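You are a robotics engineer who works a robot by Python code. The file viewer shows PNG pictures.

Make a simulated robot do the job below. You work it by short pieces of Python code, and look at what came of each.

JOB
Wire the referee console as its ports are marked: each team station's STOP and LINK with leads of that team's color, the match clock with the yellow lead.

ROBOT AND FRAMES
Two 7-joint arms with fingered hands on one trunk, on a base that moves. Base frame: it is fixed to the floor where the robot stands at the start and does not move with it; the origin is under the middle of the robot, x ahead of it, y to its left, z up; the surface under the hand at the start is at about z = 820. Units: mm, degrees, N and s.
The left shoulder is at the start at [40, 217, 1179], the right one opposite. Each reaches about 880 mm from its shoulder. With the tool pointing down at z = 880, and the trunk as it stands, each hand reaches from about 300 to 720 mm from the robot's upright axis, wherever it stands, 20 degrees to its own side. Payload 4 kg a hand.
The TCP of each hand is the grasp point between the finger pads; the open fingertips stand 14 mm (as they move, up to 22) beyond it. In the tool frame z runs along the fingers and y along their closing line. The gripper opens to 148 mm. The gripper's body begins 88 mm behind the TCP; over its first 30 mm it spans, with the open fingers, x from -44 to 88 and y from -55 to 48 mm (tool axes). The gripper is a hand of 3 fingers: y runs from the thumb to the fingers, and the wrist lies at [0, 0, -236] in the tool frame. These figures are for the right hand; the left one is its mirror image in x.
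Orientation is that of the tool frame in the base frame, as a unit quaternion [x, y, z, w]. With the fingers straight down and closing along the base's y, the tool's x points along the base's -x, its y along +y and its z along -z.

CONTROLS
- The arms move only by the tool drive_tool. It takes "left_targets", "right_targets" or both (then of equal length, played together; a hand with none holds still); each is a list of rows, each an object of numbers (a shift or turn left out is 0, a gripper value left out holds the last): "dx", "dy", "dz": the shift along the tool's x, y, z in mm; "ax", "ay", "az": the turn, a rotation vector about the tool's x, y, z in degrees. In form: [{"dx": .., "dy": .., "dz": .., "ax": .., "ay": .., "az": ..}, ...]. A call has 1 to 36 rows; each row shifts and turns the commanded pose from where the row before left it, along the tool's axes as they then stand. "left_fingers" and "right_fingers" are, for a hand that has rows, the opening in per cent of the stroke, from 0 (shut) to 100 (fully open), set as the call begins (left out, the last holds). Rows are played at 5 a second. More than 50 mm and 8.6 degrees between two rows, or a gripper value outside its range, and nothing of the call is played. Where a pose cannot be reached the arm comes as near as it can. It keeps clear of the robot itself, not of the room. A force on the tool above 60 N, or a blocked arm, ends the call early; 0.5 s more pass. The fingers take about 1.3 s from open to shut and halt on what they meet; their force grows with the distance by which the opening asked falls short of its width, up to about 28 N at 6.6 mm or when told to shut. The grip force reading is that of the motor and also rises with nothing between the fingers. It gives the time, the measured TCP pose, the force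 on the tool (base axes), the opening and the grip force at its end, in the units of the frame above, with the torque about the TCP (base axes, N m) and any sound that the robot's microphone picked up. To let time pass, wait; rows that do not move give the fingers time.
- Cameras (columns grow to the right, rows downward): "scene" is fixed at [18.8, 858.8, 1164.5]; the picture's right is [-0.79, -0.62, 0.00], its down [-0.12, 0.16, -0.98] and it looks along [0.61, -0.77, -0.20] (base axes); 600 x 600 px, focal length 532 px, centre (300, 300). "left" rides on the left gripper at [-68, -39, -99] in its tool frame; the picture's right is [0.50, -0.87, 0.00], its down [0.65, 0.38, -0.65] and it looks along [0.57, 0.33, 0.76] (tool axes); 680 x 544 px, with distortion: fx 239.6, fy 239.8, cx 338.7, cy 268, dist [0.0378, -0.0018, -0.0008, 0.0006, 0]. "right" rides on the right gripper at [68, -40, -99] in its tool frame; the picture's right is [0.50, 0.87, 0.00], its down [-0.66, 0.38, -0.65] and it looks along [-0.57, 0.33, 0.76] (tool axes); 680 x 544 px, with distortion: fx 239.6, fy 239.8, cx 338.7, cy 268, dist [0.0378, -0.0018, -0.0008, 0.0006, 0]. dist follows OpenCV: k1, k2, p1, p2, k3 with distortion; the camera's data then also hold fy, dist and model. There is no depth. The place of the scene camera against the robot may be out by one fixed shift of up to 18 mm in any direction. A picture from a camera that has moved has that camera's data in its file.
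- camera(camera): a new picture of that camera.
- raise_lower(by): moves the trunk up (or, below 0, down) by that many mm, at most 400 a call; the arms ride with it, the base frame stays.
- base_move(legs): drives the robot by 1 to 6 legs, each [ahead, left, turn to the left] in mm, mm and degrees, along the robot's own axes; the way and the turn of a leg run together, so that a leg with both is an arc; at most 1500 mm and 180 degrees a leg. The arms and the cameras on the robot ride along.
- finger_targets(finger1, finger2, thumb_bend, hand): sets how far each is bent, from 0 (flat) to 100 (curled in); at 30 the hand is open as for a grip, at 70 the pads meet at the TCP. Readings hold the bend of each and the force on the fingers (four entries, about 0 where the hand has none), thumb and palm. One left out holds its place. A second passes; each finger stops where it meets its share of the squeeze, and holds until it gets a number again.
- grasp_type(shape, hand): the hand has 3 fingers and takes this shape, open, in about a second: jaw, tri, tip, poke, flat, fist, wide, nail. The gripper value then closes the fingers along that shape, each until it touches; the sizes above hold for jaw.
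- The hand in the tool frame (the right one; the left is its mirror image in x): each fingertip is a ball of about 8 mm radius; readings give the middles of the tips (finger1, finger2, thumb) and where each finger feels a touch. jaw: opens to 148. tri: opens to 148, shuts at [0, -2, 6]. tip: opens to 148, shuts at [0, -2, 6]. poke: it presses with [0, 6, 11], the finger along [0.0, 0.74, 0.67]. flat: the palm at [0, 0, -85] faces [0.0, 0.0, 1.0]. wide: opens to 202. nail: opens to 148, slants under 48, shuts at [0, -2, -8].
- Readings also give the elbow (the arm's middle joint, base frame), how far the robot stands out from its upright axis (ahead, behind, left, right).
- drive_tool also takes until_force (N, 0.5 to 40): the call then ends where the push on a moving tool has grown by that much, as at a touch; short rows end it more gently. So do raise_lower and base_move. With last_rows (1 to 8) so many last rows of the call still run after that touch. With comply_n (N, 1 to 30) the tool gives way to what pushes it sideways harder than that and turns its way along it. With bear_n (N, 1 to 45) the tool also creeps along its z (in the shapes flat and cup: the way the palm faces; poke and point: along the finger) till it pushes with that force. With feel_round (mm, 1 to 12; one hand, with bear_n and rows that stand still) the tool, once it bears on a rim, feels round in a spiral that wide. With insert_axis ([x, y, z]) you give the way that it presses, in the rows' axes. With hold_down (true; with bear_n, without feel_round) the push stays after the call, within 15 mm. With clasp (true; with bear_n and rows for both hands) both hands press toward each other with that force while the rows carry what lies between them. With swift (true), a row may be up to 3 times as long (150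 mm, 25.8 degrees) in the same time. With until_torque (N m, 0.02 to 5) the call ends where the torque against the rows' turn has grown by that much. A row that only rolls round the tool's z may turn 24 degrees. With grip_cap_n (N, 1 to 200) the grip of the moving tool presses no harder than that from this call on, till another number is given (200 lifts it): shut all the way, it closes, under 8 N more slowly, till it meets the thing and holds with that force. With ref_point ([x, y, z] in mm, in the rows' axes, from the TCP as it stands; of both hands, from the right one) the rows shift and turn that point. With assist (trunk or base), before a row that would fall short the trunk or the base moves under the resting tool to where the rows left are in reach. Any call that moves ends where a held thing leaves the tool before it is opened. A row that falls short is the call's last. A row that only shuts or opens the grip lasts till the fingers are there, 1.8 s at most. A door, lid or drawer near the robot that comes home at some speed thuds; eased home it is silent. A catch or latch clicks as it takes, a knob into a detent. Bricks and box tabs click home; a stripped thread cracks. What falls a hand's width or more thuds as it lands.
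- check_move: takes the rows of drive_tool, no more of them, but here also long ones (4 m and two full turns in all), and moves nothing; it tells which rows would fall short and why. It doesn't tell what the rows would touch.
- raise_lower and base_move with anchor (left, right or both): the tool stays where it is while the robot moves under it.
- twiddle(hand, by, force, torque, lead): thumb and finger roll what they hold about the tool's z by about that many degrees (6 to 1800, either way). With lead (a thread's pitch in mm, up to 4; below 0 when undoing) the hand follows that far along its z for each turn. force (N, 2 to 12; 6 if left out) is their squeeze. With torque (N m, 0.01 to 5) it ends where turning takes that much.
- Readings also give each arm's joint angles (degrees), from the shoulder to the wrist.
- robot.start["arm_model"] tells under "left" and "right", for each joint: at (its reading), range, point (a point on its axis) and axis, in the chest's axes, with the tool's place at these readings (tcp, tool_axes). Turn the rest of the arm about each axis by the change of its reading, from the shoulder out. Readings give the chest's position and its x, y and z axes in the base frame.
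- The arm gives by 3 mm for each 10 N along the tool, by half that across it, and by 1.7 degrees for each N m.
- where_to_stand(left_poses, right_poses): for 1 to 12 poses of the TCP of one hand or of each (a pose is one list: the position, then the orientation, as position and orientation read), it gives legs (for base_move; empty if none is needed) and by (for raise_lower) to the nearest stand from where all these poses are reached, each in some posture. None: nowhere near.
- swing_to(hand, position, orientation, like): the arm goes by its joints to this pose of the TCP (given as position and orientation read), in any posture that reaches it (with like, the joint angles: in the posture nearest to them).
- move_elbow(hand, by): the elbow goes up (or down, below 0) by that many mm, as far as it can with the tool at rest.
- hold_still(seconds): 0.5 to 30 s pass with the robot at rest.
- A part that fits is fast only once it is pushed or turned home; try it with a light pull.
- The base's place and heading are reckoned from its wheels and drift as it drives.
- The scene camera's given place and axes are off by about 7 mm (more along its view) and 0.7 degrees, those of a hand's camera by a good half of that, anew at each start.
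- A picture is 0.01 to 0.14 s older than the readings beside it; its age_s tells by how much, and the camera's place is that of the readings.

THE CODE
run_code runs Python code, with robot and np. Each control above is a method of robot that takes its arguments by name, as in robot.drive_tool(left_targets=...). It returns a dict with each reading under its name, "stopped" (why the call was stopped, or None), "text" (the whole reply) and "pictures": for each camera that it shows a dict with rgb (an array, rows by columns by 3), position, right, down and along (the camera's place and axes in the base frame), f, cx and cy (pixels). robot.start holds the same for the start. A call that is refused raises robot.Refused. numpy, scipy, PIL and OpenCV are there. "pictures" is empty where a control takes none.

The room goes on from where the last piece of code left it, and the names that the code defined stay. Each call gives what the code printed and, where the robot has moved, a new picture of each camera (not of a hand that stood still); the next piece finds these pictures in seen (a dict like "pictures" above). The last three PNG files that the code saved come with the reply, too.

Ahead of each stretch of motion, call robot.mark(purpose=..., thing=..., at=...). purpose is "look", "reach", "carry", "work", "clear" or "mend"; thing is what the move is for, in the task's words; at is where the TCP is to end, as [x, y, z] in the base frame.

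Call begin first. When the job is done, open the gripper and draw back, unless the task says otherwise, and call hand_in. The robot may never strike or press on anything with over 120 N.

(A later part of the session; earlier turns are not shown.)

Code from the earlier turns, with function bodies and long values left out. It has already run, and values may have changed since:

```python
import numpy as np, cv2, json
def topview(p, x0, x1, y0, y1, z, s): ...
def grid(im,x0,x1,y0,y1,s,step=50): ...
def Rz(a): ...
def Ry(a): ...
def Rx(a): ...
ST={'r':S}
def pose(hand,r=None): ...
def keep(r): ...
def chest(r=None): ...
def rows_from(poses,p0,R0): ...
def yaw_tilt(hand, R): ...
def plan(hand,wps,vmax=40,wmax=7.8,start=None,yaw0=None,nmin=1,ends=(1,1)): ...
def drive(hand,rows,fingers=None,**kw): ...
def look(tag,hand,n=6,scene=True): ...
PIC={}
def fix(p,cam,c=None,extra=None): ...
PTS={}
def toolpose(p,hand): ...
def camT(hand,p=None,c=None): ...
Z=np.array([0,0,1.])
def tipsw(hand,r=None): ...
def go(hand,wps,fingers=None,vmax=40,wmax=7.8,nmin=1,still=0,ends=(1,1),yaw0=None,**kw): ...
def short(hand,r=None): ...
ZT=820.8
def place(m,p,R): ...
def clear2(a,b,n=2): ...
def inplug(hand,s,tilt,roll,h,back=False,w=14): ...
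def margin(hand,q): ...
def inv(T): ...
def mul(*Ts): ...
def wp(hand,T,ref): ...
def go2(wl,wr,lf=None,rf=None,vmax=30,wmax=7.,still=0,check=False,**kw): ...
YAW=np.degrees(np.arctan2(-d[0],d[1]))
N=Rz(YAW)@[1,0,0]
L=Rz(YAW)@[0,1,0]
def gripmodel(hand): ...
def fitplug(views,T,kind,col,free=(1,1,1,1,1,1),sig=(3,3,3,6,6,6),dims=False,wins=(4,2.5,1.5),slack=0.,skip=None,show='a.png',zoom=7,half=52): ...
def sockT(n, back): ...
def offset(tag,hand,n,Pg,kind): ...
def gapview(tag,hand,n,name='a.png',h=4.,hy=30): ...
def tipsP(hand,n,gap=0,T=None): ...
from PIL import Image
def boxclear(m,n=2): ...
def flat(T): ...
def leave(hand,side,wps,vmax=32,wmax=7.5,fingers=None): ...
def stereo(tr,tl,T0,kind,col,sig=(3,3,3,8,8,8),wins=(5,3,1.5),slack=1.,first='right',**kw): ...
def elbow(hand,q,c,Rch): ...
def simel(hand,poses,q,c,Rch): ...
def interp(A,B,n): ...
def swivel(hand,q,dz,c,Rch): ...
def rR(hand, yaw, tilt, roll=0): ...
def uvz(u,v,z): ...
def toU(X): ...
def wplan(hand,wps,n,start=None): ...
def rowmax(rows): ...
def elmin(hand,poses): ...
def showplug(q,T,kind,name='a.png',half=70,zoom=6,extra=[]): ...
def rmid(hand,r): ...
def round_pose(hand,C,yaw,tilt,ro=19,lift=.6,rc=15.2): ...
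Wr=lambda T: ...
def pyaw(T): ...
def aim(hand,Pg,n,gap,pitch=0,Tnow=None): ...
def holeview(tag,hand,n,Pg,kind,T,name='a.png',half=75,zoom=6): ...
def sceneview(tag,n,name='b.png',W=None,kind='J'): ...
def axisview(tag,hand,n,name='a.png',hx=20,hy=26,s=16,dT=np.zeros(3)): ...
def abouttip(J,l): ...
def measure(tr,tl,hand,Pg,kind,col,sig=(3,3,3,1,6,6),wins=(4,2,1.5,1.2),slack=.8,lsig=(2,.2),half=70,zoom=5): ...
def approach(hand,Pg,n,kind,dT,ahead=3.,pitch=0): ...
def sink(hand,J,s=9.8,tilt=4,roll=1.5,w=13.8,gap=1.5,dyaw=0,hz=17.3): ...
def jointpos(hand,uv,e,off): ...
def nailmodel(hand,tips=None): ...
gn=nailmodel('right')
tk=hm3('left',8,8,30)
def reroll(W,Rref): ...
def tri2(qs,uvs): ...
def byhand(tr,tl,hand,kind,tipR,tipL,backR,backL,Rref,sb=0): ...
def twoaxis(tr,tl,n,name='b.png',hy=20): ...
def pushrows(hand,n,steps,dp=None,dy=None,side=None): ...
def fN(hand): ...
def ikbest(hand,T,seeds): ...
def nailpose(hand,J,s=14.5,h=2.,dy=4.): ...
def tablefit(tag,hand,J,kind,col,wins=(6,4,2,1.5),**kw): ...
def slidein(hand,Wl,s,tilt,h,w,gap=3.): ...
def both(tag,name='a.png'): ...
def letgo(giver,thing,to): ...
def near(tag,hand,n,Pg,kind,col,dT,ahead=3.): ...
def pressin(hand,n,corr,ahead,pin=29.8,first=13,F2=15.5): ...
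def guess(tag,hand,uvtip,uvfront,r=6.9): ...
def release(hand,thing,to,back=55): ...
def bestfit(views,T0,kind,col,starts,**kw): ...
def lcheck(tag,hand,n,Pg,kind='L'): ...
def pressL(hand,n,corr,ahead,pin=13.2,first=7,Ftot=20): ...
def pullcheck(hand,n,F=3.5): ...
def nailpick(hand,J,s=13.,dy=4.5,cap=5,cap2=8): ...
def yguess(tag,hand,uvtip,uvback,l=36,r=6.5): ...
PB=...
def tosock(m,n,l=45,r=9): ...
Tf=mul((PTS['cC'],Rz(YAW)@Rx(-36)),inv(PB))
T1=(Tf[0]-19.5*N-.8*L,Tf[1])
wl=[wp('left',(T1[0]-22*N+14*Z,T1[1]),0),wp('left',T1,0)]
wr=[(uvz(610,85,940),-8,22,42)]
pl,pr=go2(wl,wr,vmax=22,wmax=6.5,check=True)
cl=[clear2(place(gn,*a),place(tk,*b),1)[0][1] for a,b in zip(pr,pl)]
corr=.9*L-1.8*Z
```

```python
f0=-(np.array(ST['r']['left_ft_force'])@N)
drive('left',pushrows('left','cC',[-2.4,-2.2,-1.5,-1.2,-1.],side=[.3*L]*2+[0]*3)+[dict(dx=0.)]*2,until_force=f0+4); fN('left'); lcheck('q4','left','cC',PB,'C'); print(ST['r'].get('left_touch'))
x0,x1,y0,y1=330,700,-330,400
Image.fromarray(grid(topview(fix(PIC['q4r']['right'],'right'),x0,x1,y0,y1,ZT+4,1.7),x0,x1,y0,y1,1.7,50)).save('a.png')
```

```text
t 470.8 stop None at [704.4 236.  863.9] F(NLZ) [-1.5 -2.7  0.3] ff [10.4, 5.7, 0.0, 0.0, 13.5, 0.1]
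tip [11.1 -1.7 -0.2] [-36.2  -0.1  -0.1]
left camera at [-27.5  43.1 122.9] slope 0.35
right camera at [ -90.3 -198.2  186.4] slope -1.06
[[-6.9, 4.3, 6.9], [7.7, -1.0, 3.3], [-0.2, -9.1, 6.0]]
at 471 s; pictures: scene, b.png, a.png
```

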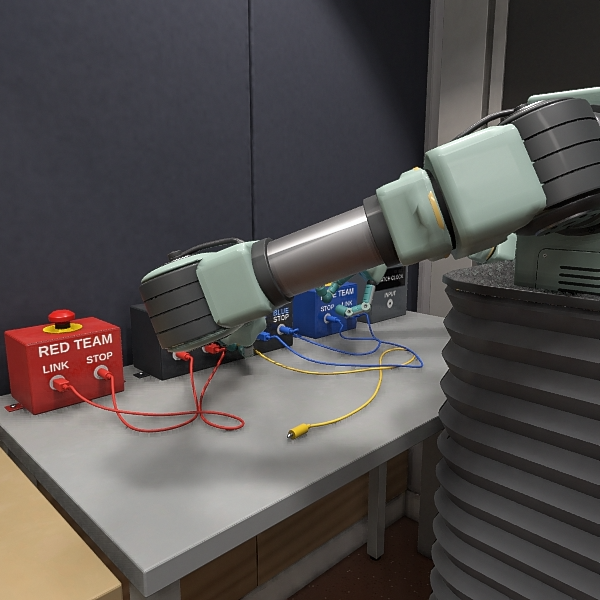

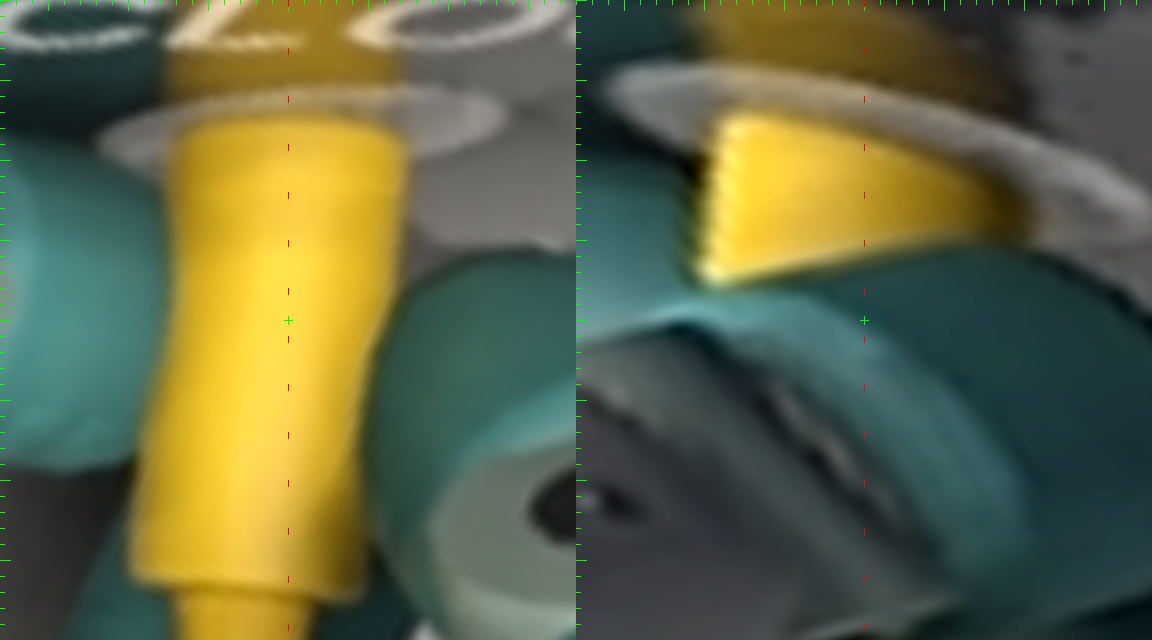

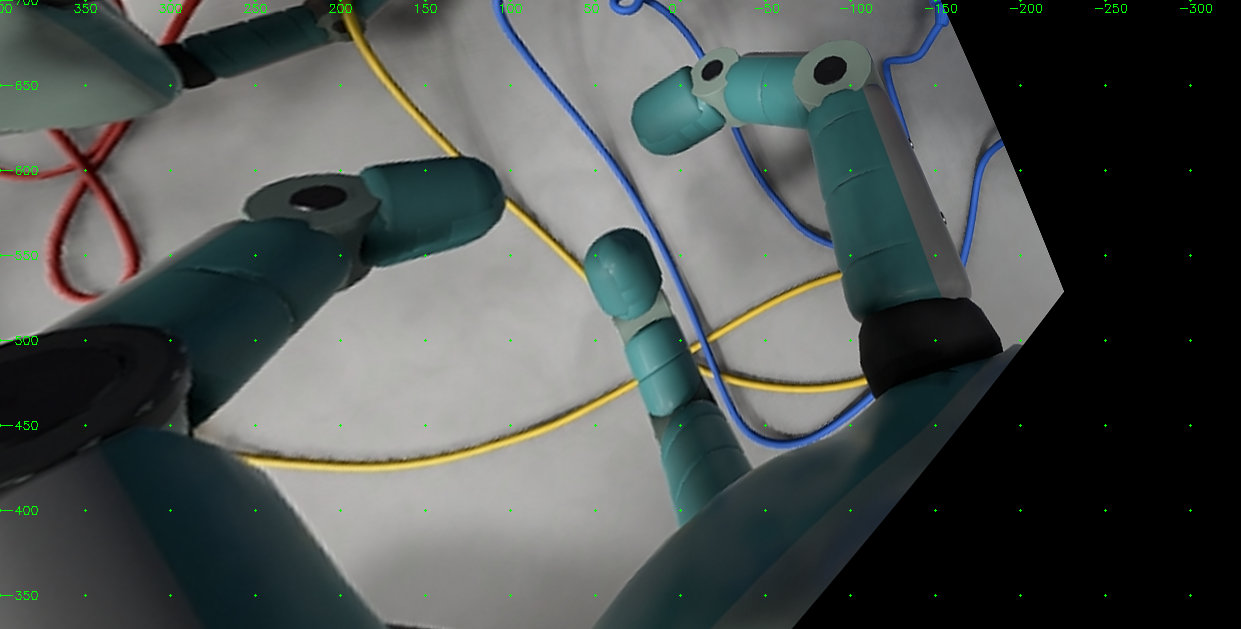

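```python
drive('left',pushrows('left','cC',[-.6,-1.,-1.,-.8],side=[-1.3*L,-1.*L,-.3*L,0])+[dict(dx=0.)]*2,until_force=5.5); fN('left'); lcheck('q5','left','cC',PB,'C'); print(ST['r'].get('left_touch'))
```

```text
t 472.2 stop None at [702.  236.4 864.6] F(NLZ) [ 3.  -0.8 -0.1] ff [10.3, 5.0, 0.0, 0.0, 11.8, 0.0]
tip [ 9.6 -1.8 -0.7] [-36.1  -0.1   0.3]
left camera at [-29.3  42.5 122.5] slope 0.35
right camera at [ -89.6 -198.7  186.7] slope -1.06
[[-9.0, 5.1, 6.5], [4.3, -3.5, 4.0], [-1.3, -8.2, 6.7]]
at 472 s; pictures: scene, b.png
```

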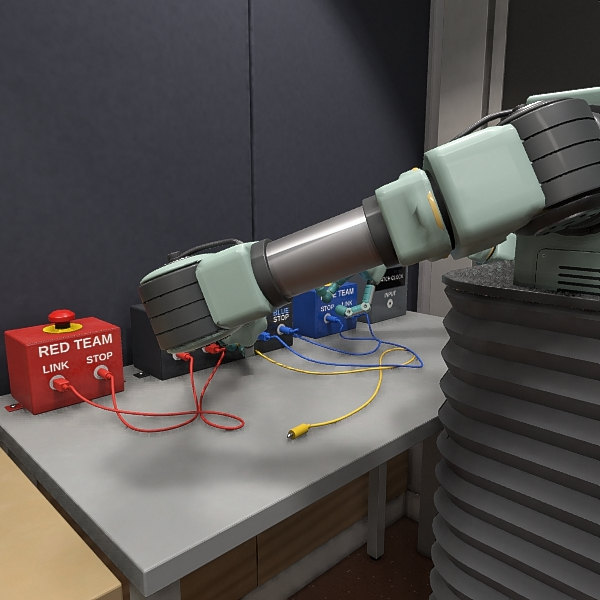

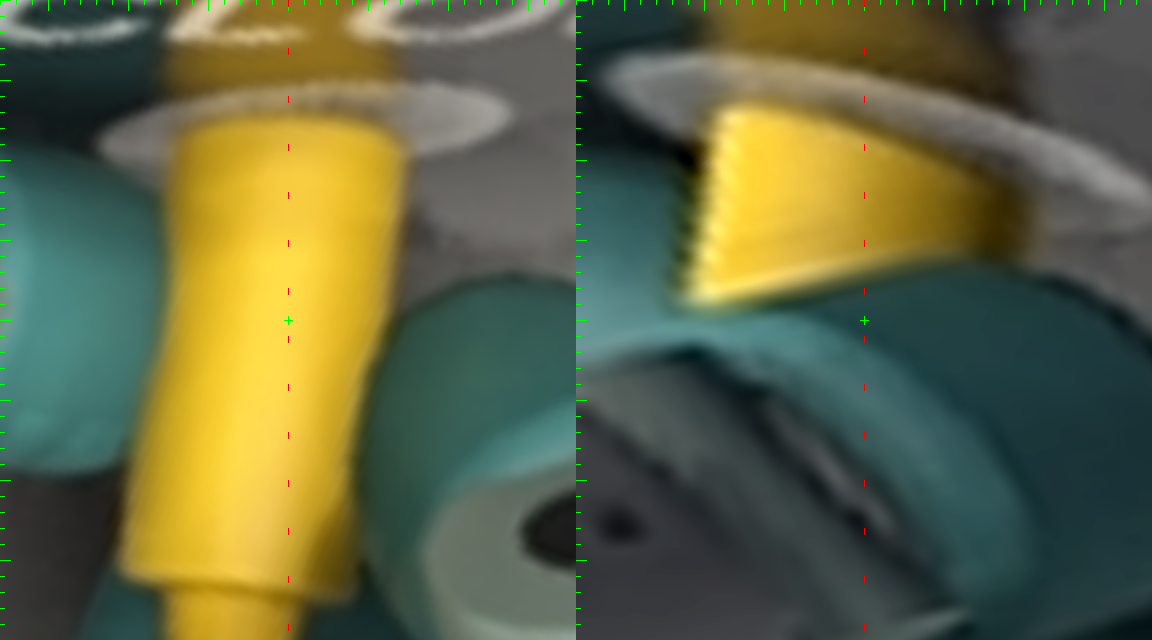

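```python
drive('left',pushrows('left','cC',[1.6,1.6,1.4,1.],side=[-.6*L,-.6*L,-.3*L,0]),until_force=11); fN('left')
robot.mark(purpose='clear',thing='first plug of the yellow lead',at=uvz(600,330,960).round().tolist())
keep(robot.finger_targets(finger1=68,finger2=66,thumb_bend=59,hand='left')); fN('left'); lcheck('q6','left','cC',PB,'C')
```

```text
t 473.3 stop None at [704.1 235.5 862.5] F(NLZ) [-5.6  2.6 -0.2] ff [12.1, 4.6, 0.0, 0.1, 12.6, 0.0]
t 474.7 stop None at [705.7 236.1 862.4] F(NLZ) [-3.7  3.4 -2.4] ff [4.3, 0.1, 0.0, 0.0, 0.0, 0.1]
tip [12.  -2.4 -3.4] [-36.    0.    0.2]
left camera at [-26.7  41.8 119.9] slope 0.35
right camera at [ -90.6 -198.2  186.9] slope -1.06
at 475 s; pictures: scene, left, b.png
```

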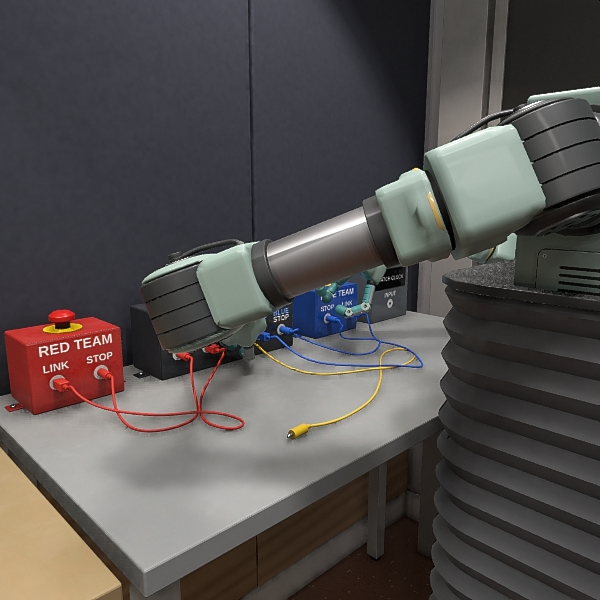

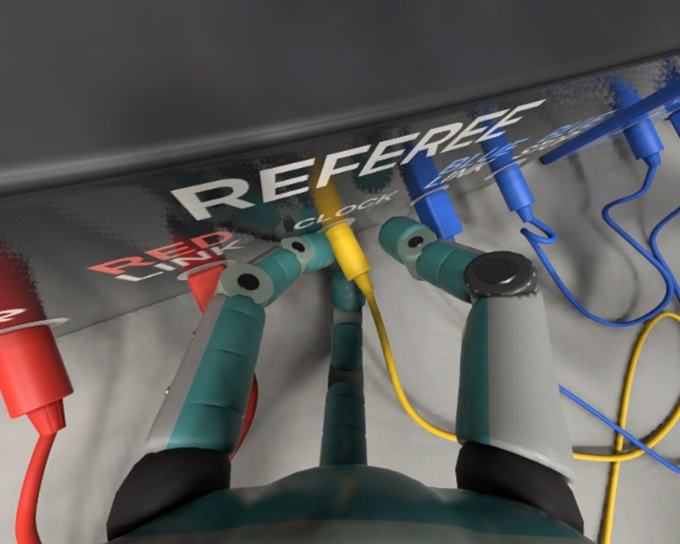

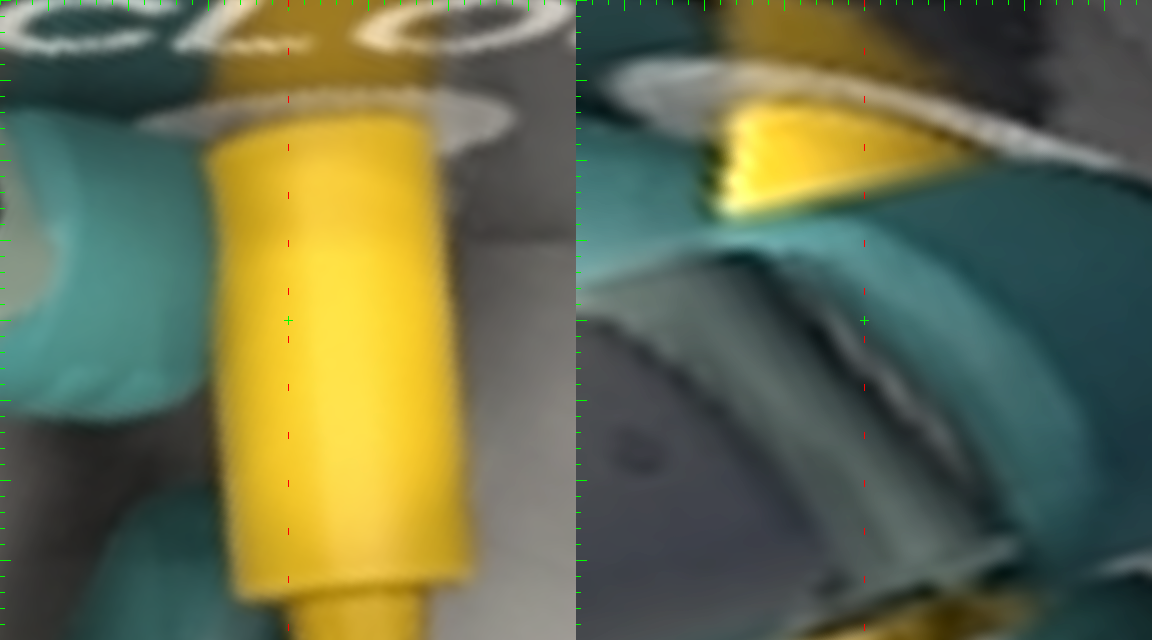

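```python
T_=pose('left'); sd=T_[1][:,1]*5.5
ps=[(T_[0]+sd*.6-1.2*N,T_[1]),(T_[0]+sd-2.5*N-1.*T_[1][:,2],T_[1])]+[(T_[0]+sd-2.5*N-d*T_[1][:,2],T_[1]) for d in(10,28,52)]
r=drive('left',rows_from(ps,*T_)); fN('left')
lcheck('q7','left','cC',PB,'C')
```

```text
t 476.4 stop None at [669.8 262.8 892.7] F(NLZ) [-0.4 -0.7  0.1] ff [0.1, 0.1, 0.0, 0.1, 0.1, 0.1]
tip [-23.3  24.9  29.4] [-35.9  -0.2   0.1]
left camera at [-62.5  69.1 152.6] slope 0.45
right camera at [ -90.4 -198.5  186.7] slope -1.06
at 476 s; pictures: scene, left, b.png
```

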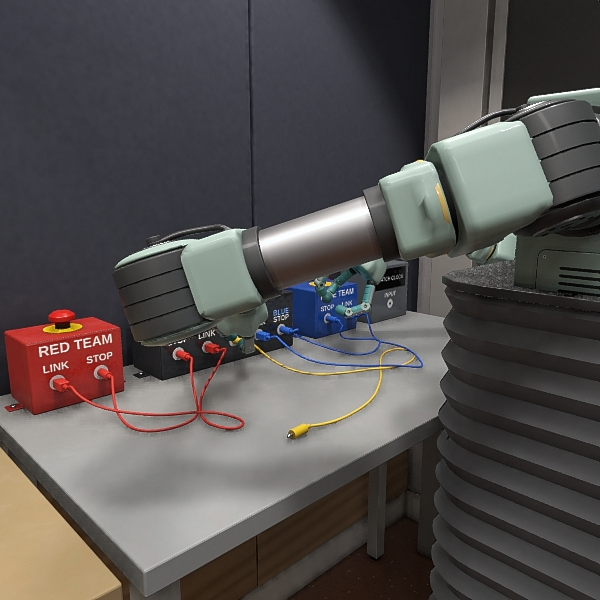

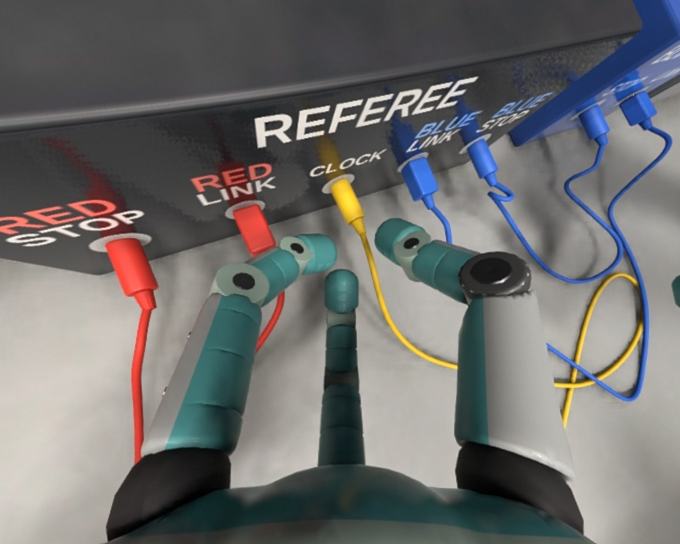

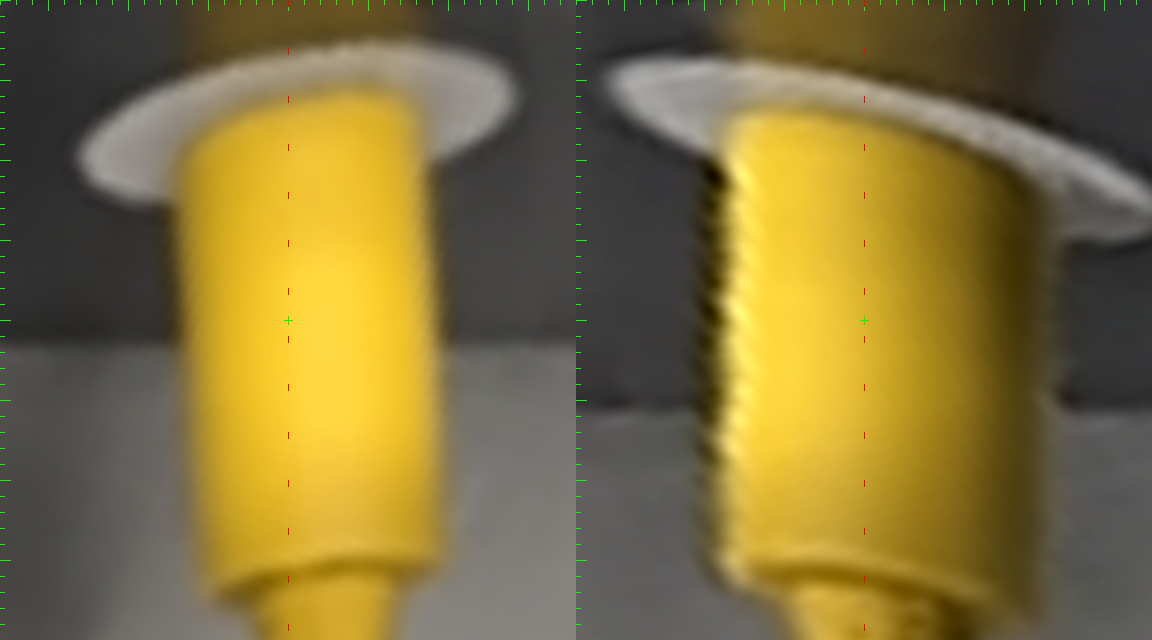

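```python
PLn=(np.array([-12.,-4,-7.5]),np.diag([-1.,1,-1]))
TpH=(uvz(600,70,915),Rz(YAW)@Rz(10)@Ry(8)@Rx(47)); TA=mul(TpH,(np.zeros(3),Rx(-93)),inv(PLn)); TB=mul(TpH,inplug('right',20.5,35,0,-1.5,w=13.8))
print(toU(TA[0]),np.array(yaw_tilt('left',TA[1])),toU(TB[0]),np.array(yaw_tilt('right',TB[1])))
J=(np.array([444.,322.5,ZT+6.9]),Rz(92)); Pn_,Rn_=nailpose('left',J,14)
pl,_=plan('left',[(uvz(560,320,935),20,20,-20),(Pn_+48*Z,92,0,0),(Pn_,92,0,0),(uvz(440,310,895),75,0,-5),(uvz(520,190,935),40,-2,-25),wp('left',TA,0)],30,7)
c,Rch=chest(); o=simel('left',pl,np.array(ST['r']['left_joint angles']),c,Rch); print('left err',round(max(x[1] for x in o),1),[round(margin('left',x[0])) for x in o[::3]],o[-1][0].round(),o[-1][2].round())
rel=inplug('right',20.5,39,0,-1.5,w=13.8); qr=np.array(ST['r']['right_joint angles'])
for ro in (35,15,0,-15,-30):
    Tf=mul((PTS['CK'],Rz(YAW)@Rx(ro)),rel); pr,_=plan('right',[wp('right',(TB[0]-100*TB[1][:,2],TB[1]),0),wp('right',TB,0),(uvz(590,-130,930),-5,32,(47+ro)/2),wp('right',(Tf[0]-20*N,Tf[1]),0),wp('right',(Tf[0]+6*N,Tf[1]),0)],30,7)
    o=simel('right',pr,qr,c,Rch); print(ro,'err',round(max(x[1] for x in o),1),'elbow v',round(min(x[2][1] for x in o)),o[-1][2].round(),'wrist',o[-1][4].round(),o[-1][0].round(),boxclear(place(hm3('right',8,8,16),*Tf)))
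```

```text
[587.6  65.2 908.7] [ 10.5 -11.4 -45.4] [577.4  57.4 914.7] [-6.2 23.4 46.4]
left err 0.0 [16, 16, 17, 15, 13, 10, 13, 14, 17, 22, 33, 44] [  64.   21.  -67.   85. -110.   71.  -43.] [ 410.  454. 1035.]
35 err 0.0 elbow v -405 [ 287. -353. 1036.] wrist [ 561. -402. 1013.] [  50.   51.  -43.   56.  -95.   61. -113.] [(6.7, 'clk', 'f+1'), (122.7, 'blue', 'th1')]
15 err 0.0 elbow v -405 [ 283. -365. 1057.] wrist [ 561. -344. 1043.] [  55.   54.  -54.   71. -119.   57.  -92.] [(6.7, 'clk', 'f+1'), (108.5, 'blue', 'th2')]
0 err 0.0 elbow v -401 [ 291. -364. 1067.] wrist [ 561. -296. 1052.] [  59.   54.  -62.   79. -140.   61.  -81.] [(6.7, 'clk', 'f+1'), (99.0, 'blue', 'th2')]
-15 err 0.0 elbow v -393 [ 305. -356. 1075.] wrist [ 561. -248. 1047.] [  63.   53.  -70.   84. -159.   70.  -75.] [(6.7, 'clk', 'f+1'), (74.4, 'blue', 'cam')]
-30 err 0.0 elbow v -382 [ 364. -319. 1190.] wrist [ 561. -202. 1031.] [  97.   44. -131.   87. -159.   62.  -42.] [(6.7, 'clk', 'f+1'), (42.0, 'blue', 'cam')]
at 476 s; pictures: none, as the robot has not moved
```

```python
TpH=(uvz(610,125,915),Rz(YAW)@Rz(10)@Ry(8)@Rx(47)); TA=mul(TpH,(np.zeros(3),Rx(-93)),inv(PLn)); TB=mul(TpH,inplug('right',20.5,35,0,-1.5,w=13.8))
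Tf=mul((PTS['CK'],Rz(YAW)@Rx(15)),rel)
pr,_=plan('right',[wp('right',(TB[0]-85*TB[1][:,2],TB[1]),0),wp('right',TB,0),(uvz(630,-100,935),-5,30,30),(uvz(650,-250,905),-7,36,18),wp('right',(Tf[0]-20*N,Tf[1]),0),wp('right',(Tf[0]+6*N,Tf[1]),0)],30,7)
o=simel('right',pr,qr,c,Rch); print([(round(x[2][1]),round(x[2][2])) for x in o],round(max(x[1] for x in o),1)); print(toU(np.array(ST['r']['right_elbow'])),[boxclear(place(hm3('right',8,8,16),*a),1)[0][0] for a in pr])
```

```text
[(-286, 1026), (-307, 1027), (-318, 1023), (-299, 1010), (-280, 999), (-271, 996), (-287, 1008), (-303, 1019), (-317, 1030), (-331, 1040), (-343, 1050), (-354, 1059), (-364, 1066), (-373, 1072), (-380, 1076), (-386, 1079), (-391, 1081), (-395, 1081), (-396, 1076), (-391, 1068), (-377, 1061), (-366, 1059)] 0.0
[ 355.6 -274.2 1028.4] [107.1, 133.2, 151.4, 136.9, 124.0, 110.3, 105.6, 98.2, 93.8, 89.0, 84.7, 80.8, 77.2, 73.6, 72.0, 66.2, 63.0, 59.9, 53.7, 41.1, 17.0, 0.7]
at 476 s; pictures: none, as the robot has not moved
```

```python
robot.mark(purpose='reach',thing='second plug of the yellow lead',at=Pn_.round().tolist())
keep(robot.finger_targets(finger1=70,finger2=70,thumb_bend=58,hand='right')); print(ST['r']['right_fingertips'],ST['r']['right_shape'])
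go2([(uvz(560,320,940),20,20,-20)],[wp('right',(TB[0]-85*TB[1][:,2],TB[1]),0)],vmax=28,wmax=7,grip_cap_n=200)
keep(robot.grasp_type(shape='nail',hand='left'))
go('left',[(Pn_+50*Z,92,0,0)],18,vmax=28,wmax=7.5); short('left'); short('right'); print(toU(np.array(ST['r']['right_elbow'])))
look('p13l','left'); J=tablefit('p13l','left',J,'C',3,wins=(6,3,1.5)); print(J[0],pyaw(J))
```

```text
[[17.4, 9.9, -3.8], [-17.9, 9.6, -4.2], [-0.7, -19.9, -7.6]] fingers
t 483.8 stop: None | p [439.6 308.4 871.6] ytr [92.1 -0.1  0.1] F [-0.2, -0.2, -0.2] mean None T [-0.01, 0.0, 0.01]
   bend [68.0, 68.0, 57.0] ff [0.1, 0.0, 0.1, 0.1, 0.0, 0.0] grip 0.0 tips [[-17.4, 11.6, -8.7], [18.5, 10.9, -9.0], [1.1, -20.9, -7.9]]
   + left joints allow a turn about the tool's z of [250.0, -140.0]
   + stops so far 1
t 483.8 stop: None | p [556.9 -19.1 968.3] ytr [-6.1 23.6 46.4] F [0.4, 0.3, 0.3] mean None T [-0.02, 0.0, 0.03]
   bend [69.0, 70.0, 56.0] ff [0.0, 0.0, 0.0, 0.1, 0.2, 0.1] grip 0.0 tips [[7.9, 4.0, 6.5], [-6.6, 3.9, 5.6], [-0.2, -31.8, 6.2]]
   + left joints allow a turn about the tool's z of [250.0, -140.0]
   + stops so far 1
[ 315.1 -321.3 1024. ]
fit n [78] rms px 0.61 d [ 4.6 -1.1 -0.  -0.  -0.  -4.6] +- [0.1 0.1 0.  0.  0.  0.2]
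[444.9 327.1 827.7] 87.43028990720988
at 484 s; pictures: scene, right, left, a.png
```

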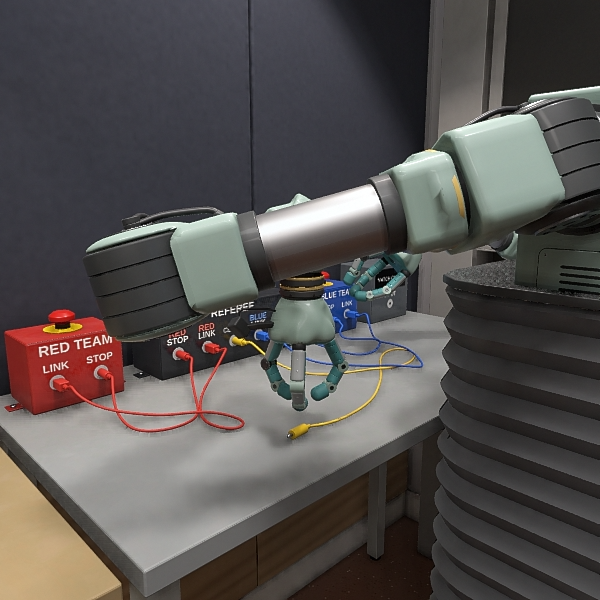

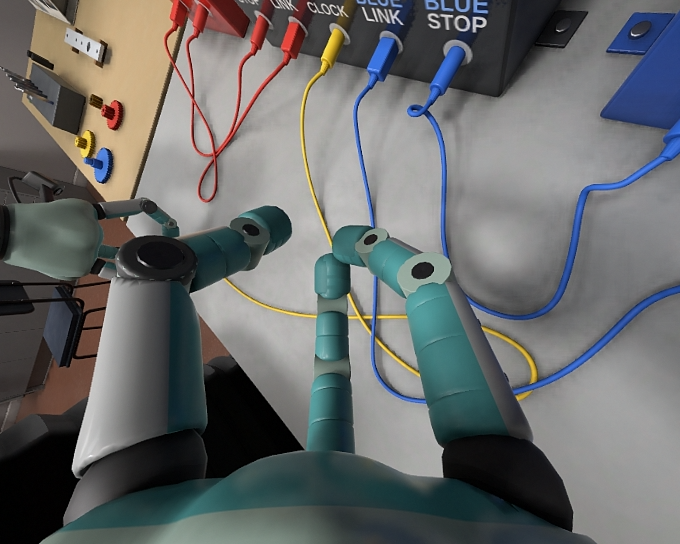

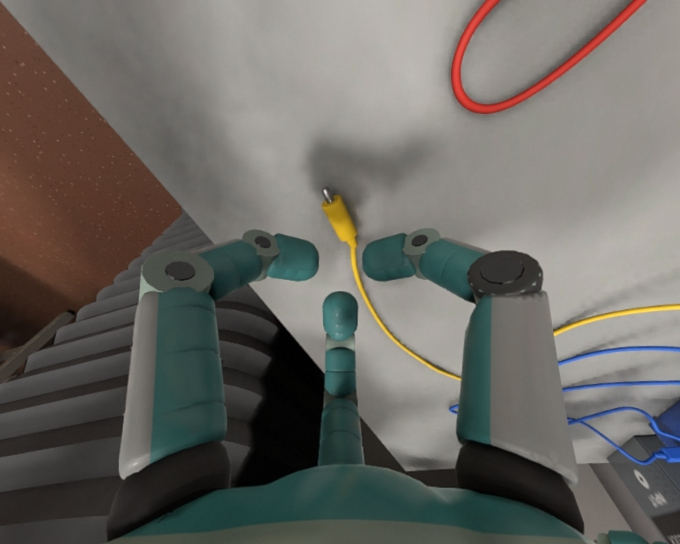

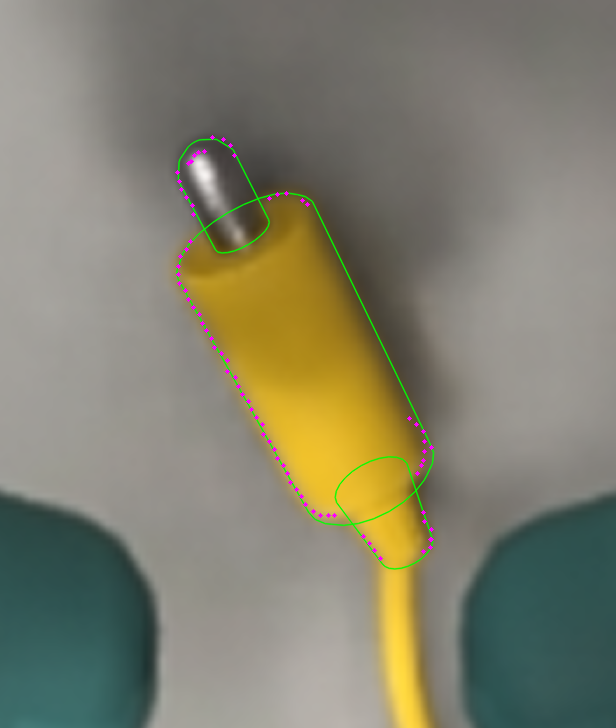

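```python
nailpick('left',J,s=14.2,dy=4.5,cap2=7)
look('p14l','left',scene=False); vq=[camT('left',PIC['p14l']['left'])]
PL=bestfit(vq,(np.array([-13.,-4.,-7.4]),PLn[1]),'C',3,[(x,y,0,0,a) for x,y,a in((0,0,0),(-2,0,0),(2,0,0),(-2,1,4),(-4,2,9),(-4,2,13),(2,-1,-4),(3,-2,-9),(0,1,2),(0,-1,-2))],free=(1,1,1,0,1,1),sig=(1.5,1,.4,1,3,3),wins=(2.5,1.5)); print(PL[0],PL[1][:,0]*57.3)
showplug(vq[0],PL,'C','a.png',half=55,zoom=7)
```

```text
t 486.8 stop None at [394.1 368.4 820.9] F(NLZ) [0.1 0.2 0.1] ff [0.0, 0.0, 0.1, 0.0, 0.1, 0.0]
height 0.10000000000002274 [[  2.3  15.9   1.9]
 [-33.6  15.1   2.3]
 [-16.1 -16.7   1. ]]
t 489.3 stop None at [393.9 368.2 818.6] F(NLZ) [-1.  -0.4  3.6] ff [1.8, 4.0, 0.1, 0.0, 5.2, 0.0]
t 490.5 stop: None | p [440.7 311.9 842.9] ytr [87.4 -0.2  0.2] F [0.3, 0.1, 0.4] mean None T [0.02, 0.02, 0.0]
   bend [72.0, 72.0, 58.0] ff [2.5, 5.1, 0.0, 0.0, 6.9, 0.1] grip 7.0 tips [[-12.0, 6.8, -9.6], [14.5, 7.2, -9.0], [0.1, -18.0, -9.7]]
   + left_touch [[-10.8, 0.5, -7.8], [10.0, 2.3, -8.8], [1.0, -11.8, -8.3]]
   + left joints allow a turn about the tool's z of [250.0, -140.0]
   + stops so far 1
[(48, '0.42'), (53, '0.9'), (46, '0.91'), (19, '0.59'), (36, '0.88'), (35, '0.88'), (51, '1.1'), (25, '0.78'), (45, '1.09'), (21, '0.81')]
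[-15.3  -5.8  -6.8] [-57.1  -4.9   0.9]
at 491 s; pictures: scene, left, a.png
```

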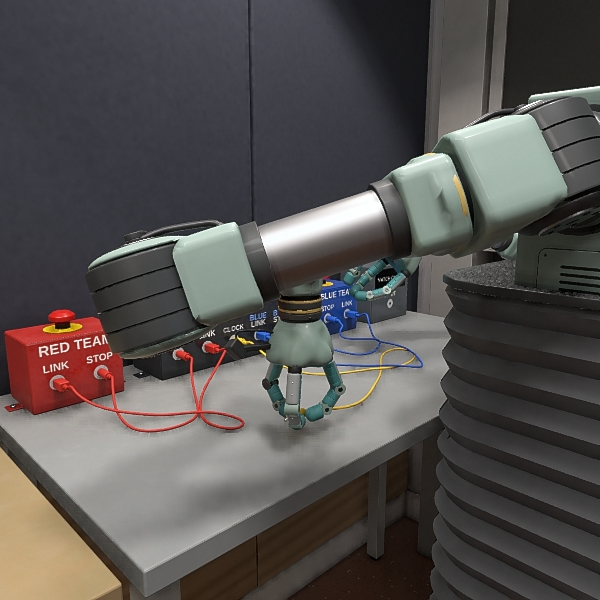

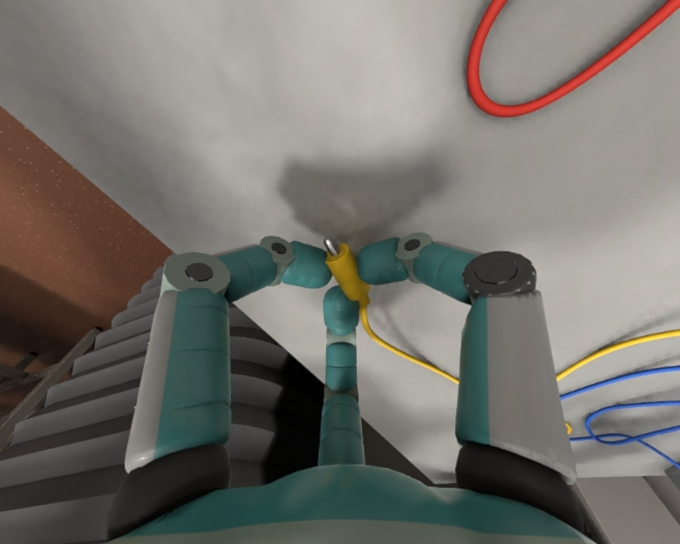

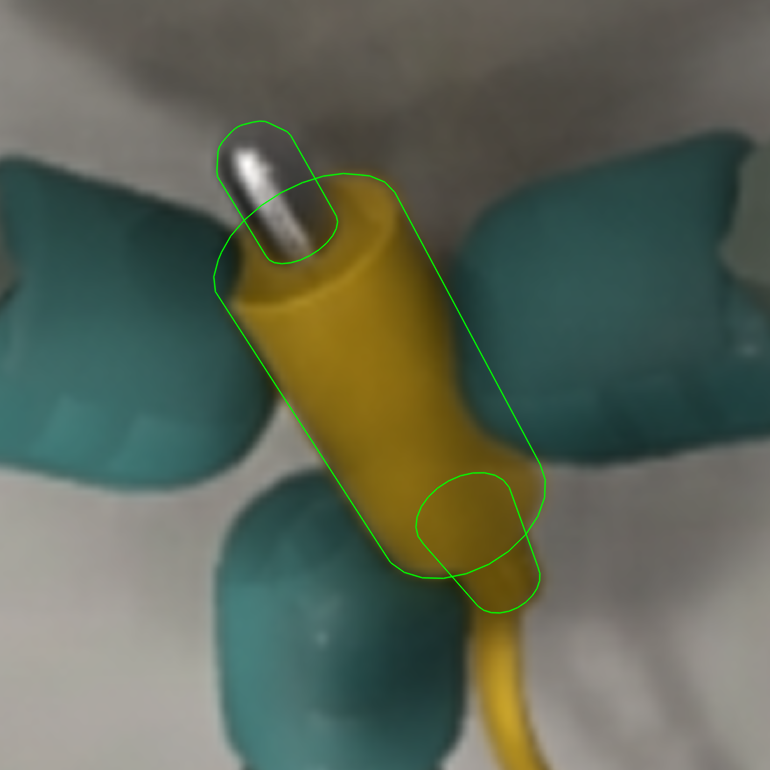

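```python
PL=reroll(PL,PLn[1]); gl_=nailmodel('left'); tr_=hm3('right',8,8,30); tr2=hm3('right',8,8,16)
for rollg in (86,90,95):
    g=place(gl_,*mul((np.zeros(3),Rx(-rollg)),inv(PL))); print(rollg,clear2(g,place(tr2,*inplug('right',20.5,35,0,-1.5,w=13.8)),4))
TA=mul(TpH,(np.zeros(3),Rx(-90)),inv(PL))
wl=[(uvz(430,335,890),74,0,-4),(uvz(520,225,930),42,-4,-25),wp('left',TA,0)]; wr=[wp('right',(TB[0]-70*TB[1][:,2],TB[1]),0)]
pl,pr=go2(wl,wr,vmax=28,wmax=7,check=True); cl=[clear2(place(gl_,*a),place(tr_,*b),1)[0][1] for a,b in zip(pl,pr)]; e=elmin('left',pl); print(min(cl),e[1:],min(boxclear(place(gl_,*a))[0] for a in pl))
if min(cl)>20 and e[2]<1:
    robot.mark(purpose='carry',thing='second plug of the yellow lead',at=TA[0].round().tolist())
    go2(wl,wr,vmax=28,wmax=7); short('left')
    look('h24r','right'); look('h24l','left',scene=False)
    W=stereo('h24r','h24l',mul(toolpose(PIC['h24l']['left'],'left'),PL),'C',3,wins=(2.5,2,1.5),sig=(1.5,1.5,1,1,4,4),first='left'); print(mul(inv(toolpose(PIC['h24l']['left'],'left')),W)[0])
```

```text
86 [(('f2nail', 'f-0'), -0.6), (('thnail', 'f+0'), 0.5), (('f2_0', 'th0'), 0.7), (('f2_0', 'f-0'), 2.5)]
90 [(('f2nail', 'f-0'), -0.9), (('f2_0', 'th0'), 1.1), (('thnail', 'f+0'), 1.2), (('f2_0', 'f-0'), 1.9)]
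95 [(('f2nail', 'f-0'), -1.5), (('f2_0', 'f-0'), 1.2), (('th_0', 'th0'), 1.5), (('f2_0', 'th0'), 1.5)]
14 every row is in reach
left fingertips at the last pose, as now bent (base frame): [[615.0, 53.0, 908.0], [590.0, 50.0, 913.0], [609.0, 34.0, 927.0]]
right fingertips at the last pose, as now bent (base frame): [[574.0, -13.0, 954.0], [561.0, -8.0, 950.0], [570.0, 14.0, 978.0]]
30.2 (array([  64.,   26.,  -65.,   87., -111.,   77.,  -43.]), np.float64(0.0), 12) (57.8, 'con', 'cam')
t 493.9 stop: None | p [605.1  39.2 909. ] ytr [ 16.1 -13.9 -41.2] F [0.3, 0.0, -0.8] mean None T [0.02, -0.01, -0.04]
   bend [72.0, 71.0, 58.0] ff [2.0, 3.6, 0.0, 0.0, 5.3, 0.1] grip 5.0 tips [[-12.0, 6.8, -9.6], [13.7, 7.7, -8.5], [0.1, -18.0, -9.7]]
   + left_touch [[-11.3, 1.2, -8.3], [9.7, 3.2, -7.4], [-0.4, -12.2, -7.9]]
   + left joints allow a turn about the tool's z of [130.0, -240.0]
   + right joints allow a turn about the tool's z of [250.0, -230.0]
   + stops so far 1
fit n [67, 24] rms px 0.39 d [ 0.2 -0.1 -0.9 -0.   1.2 -1.1] +- [0.3 0.2 0.5 1.  0.5 0.2] shift [[ 0.4 -2.1  2.9]]
[-15.5  -6.   -5.9]
at 494 s; pictures: scene, right, left, a.png
```

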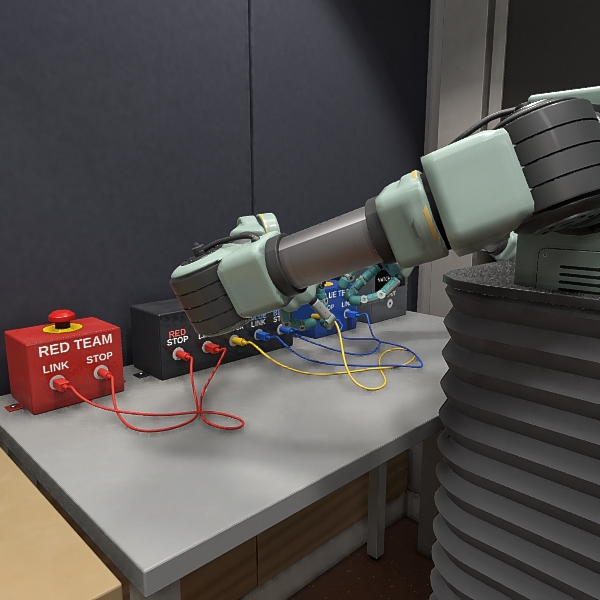

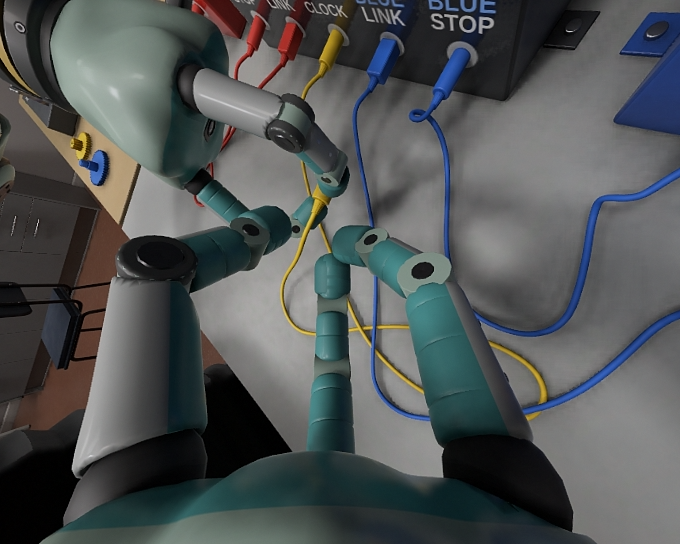

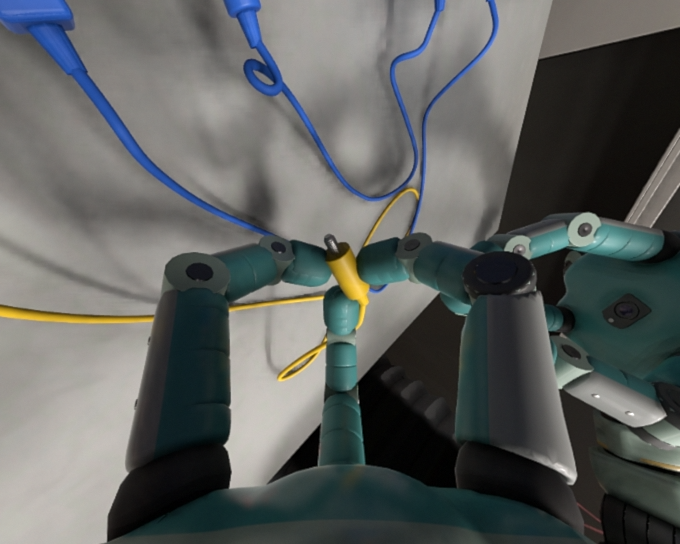

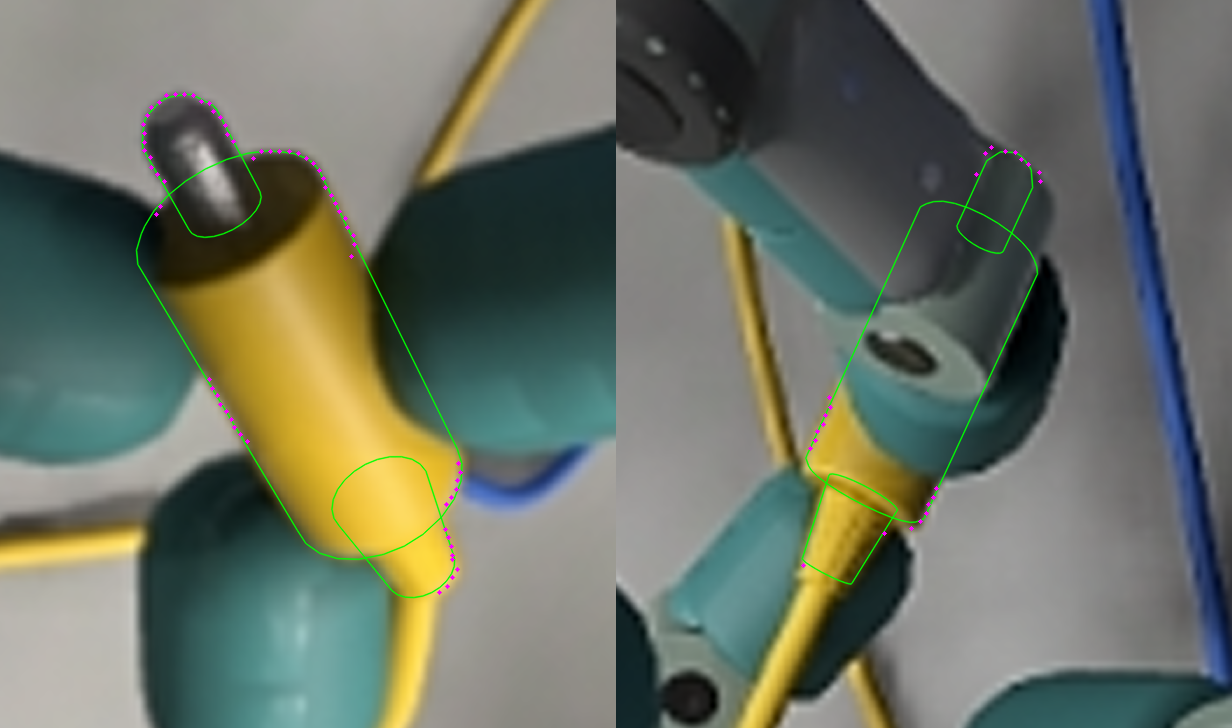

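```python
W0=(W[0]-np.array([1.2,.8,1.5])*.7,W[1]); nopin=lambda i,X:i==1
Wr=fitplug([fix(PIC['h24r']['right'],'right')],reroll(W0,TpH[1]),'C',3,free=(1,1,1,0,0,0),sig=(2,2,.7,1,1,1),wins=(3,2,1.5),skip=nopin,show='b.png'); print(Wr[0]-W[0])
TB=mul(Wr,inplug('right',20.5,35,0,-1.5,w=13.8))
robot.mark(purpose='reach',thing='second plug of the yellow lead',at=TB[0].round().tolist())
go('right',[wp('right',(TB[0]-22*TB[1][:,2]-3.5*Wr[1][:,1],TB[1]),0)],vmax=17)
look('h25r','right',scene=False); look('h25l','left',scene=False)
Wr2=fitplug([fix(PIC['h25r']['right'],'right')],Wr,'C',3,free=(1,1,1,0,0,0),sig=(2,2,1,1,1,1),wins=(3,2,1.5),skip=nopin); print((Wr2[0]-Wr[0])@Wr[1],(tipsw('right')-Wr2[0])@Wr2[1])
```

```text
fit n [15] rms px 0.27 d [ 1.5  1.3 -0.   0.  -0.   0. ] +- [1.1 0.1 0.7 0.  0.  0. ]
[ 0.8  0.4 -0.3]
fit n [14] rms px 0.3 d [-0.9  1.2  0.1 -0.   0.   0. ] +- [0.2 0.2 0.9 0.  0.  0. ]
[-0.9  1.2  0.1] [[-26.3 -18.7  20.6]
 [-38.7 -18.5  13.1]
 [-32.9  17.1  16.1]]
at 495 s; pictures: scene, right, b.png, a.png
```

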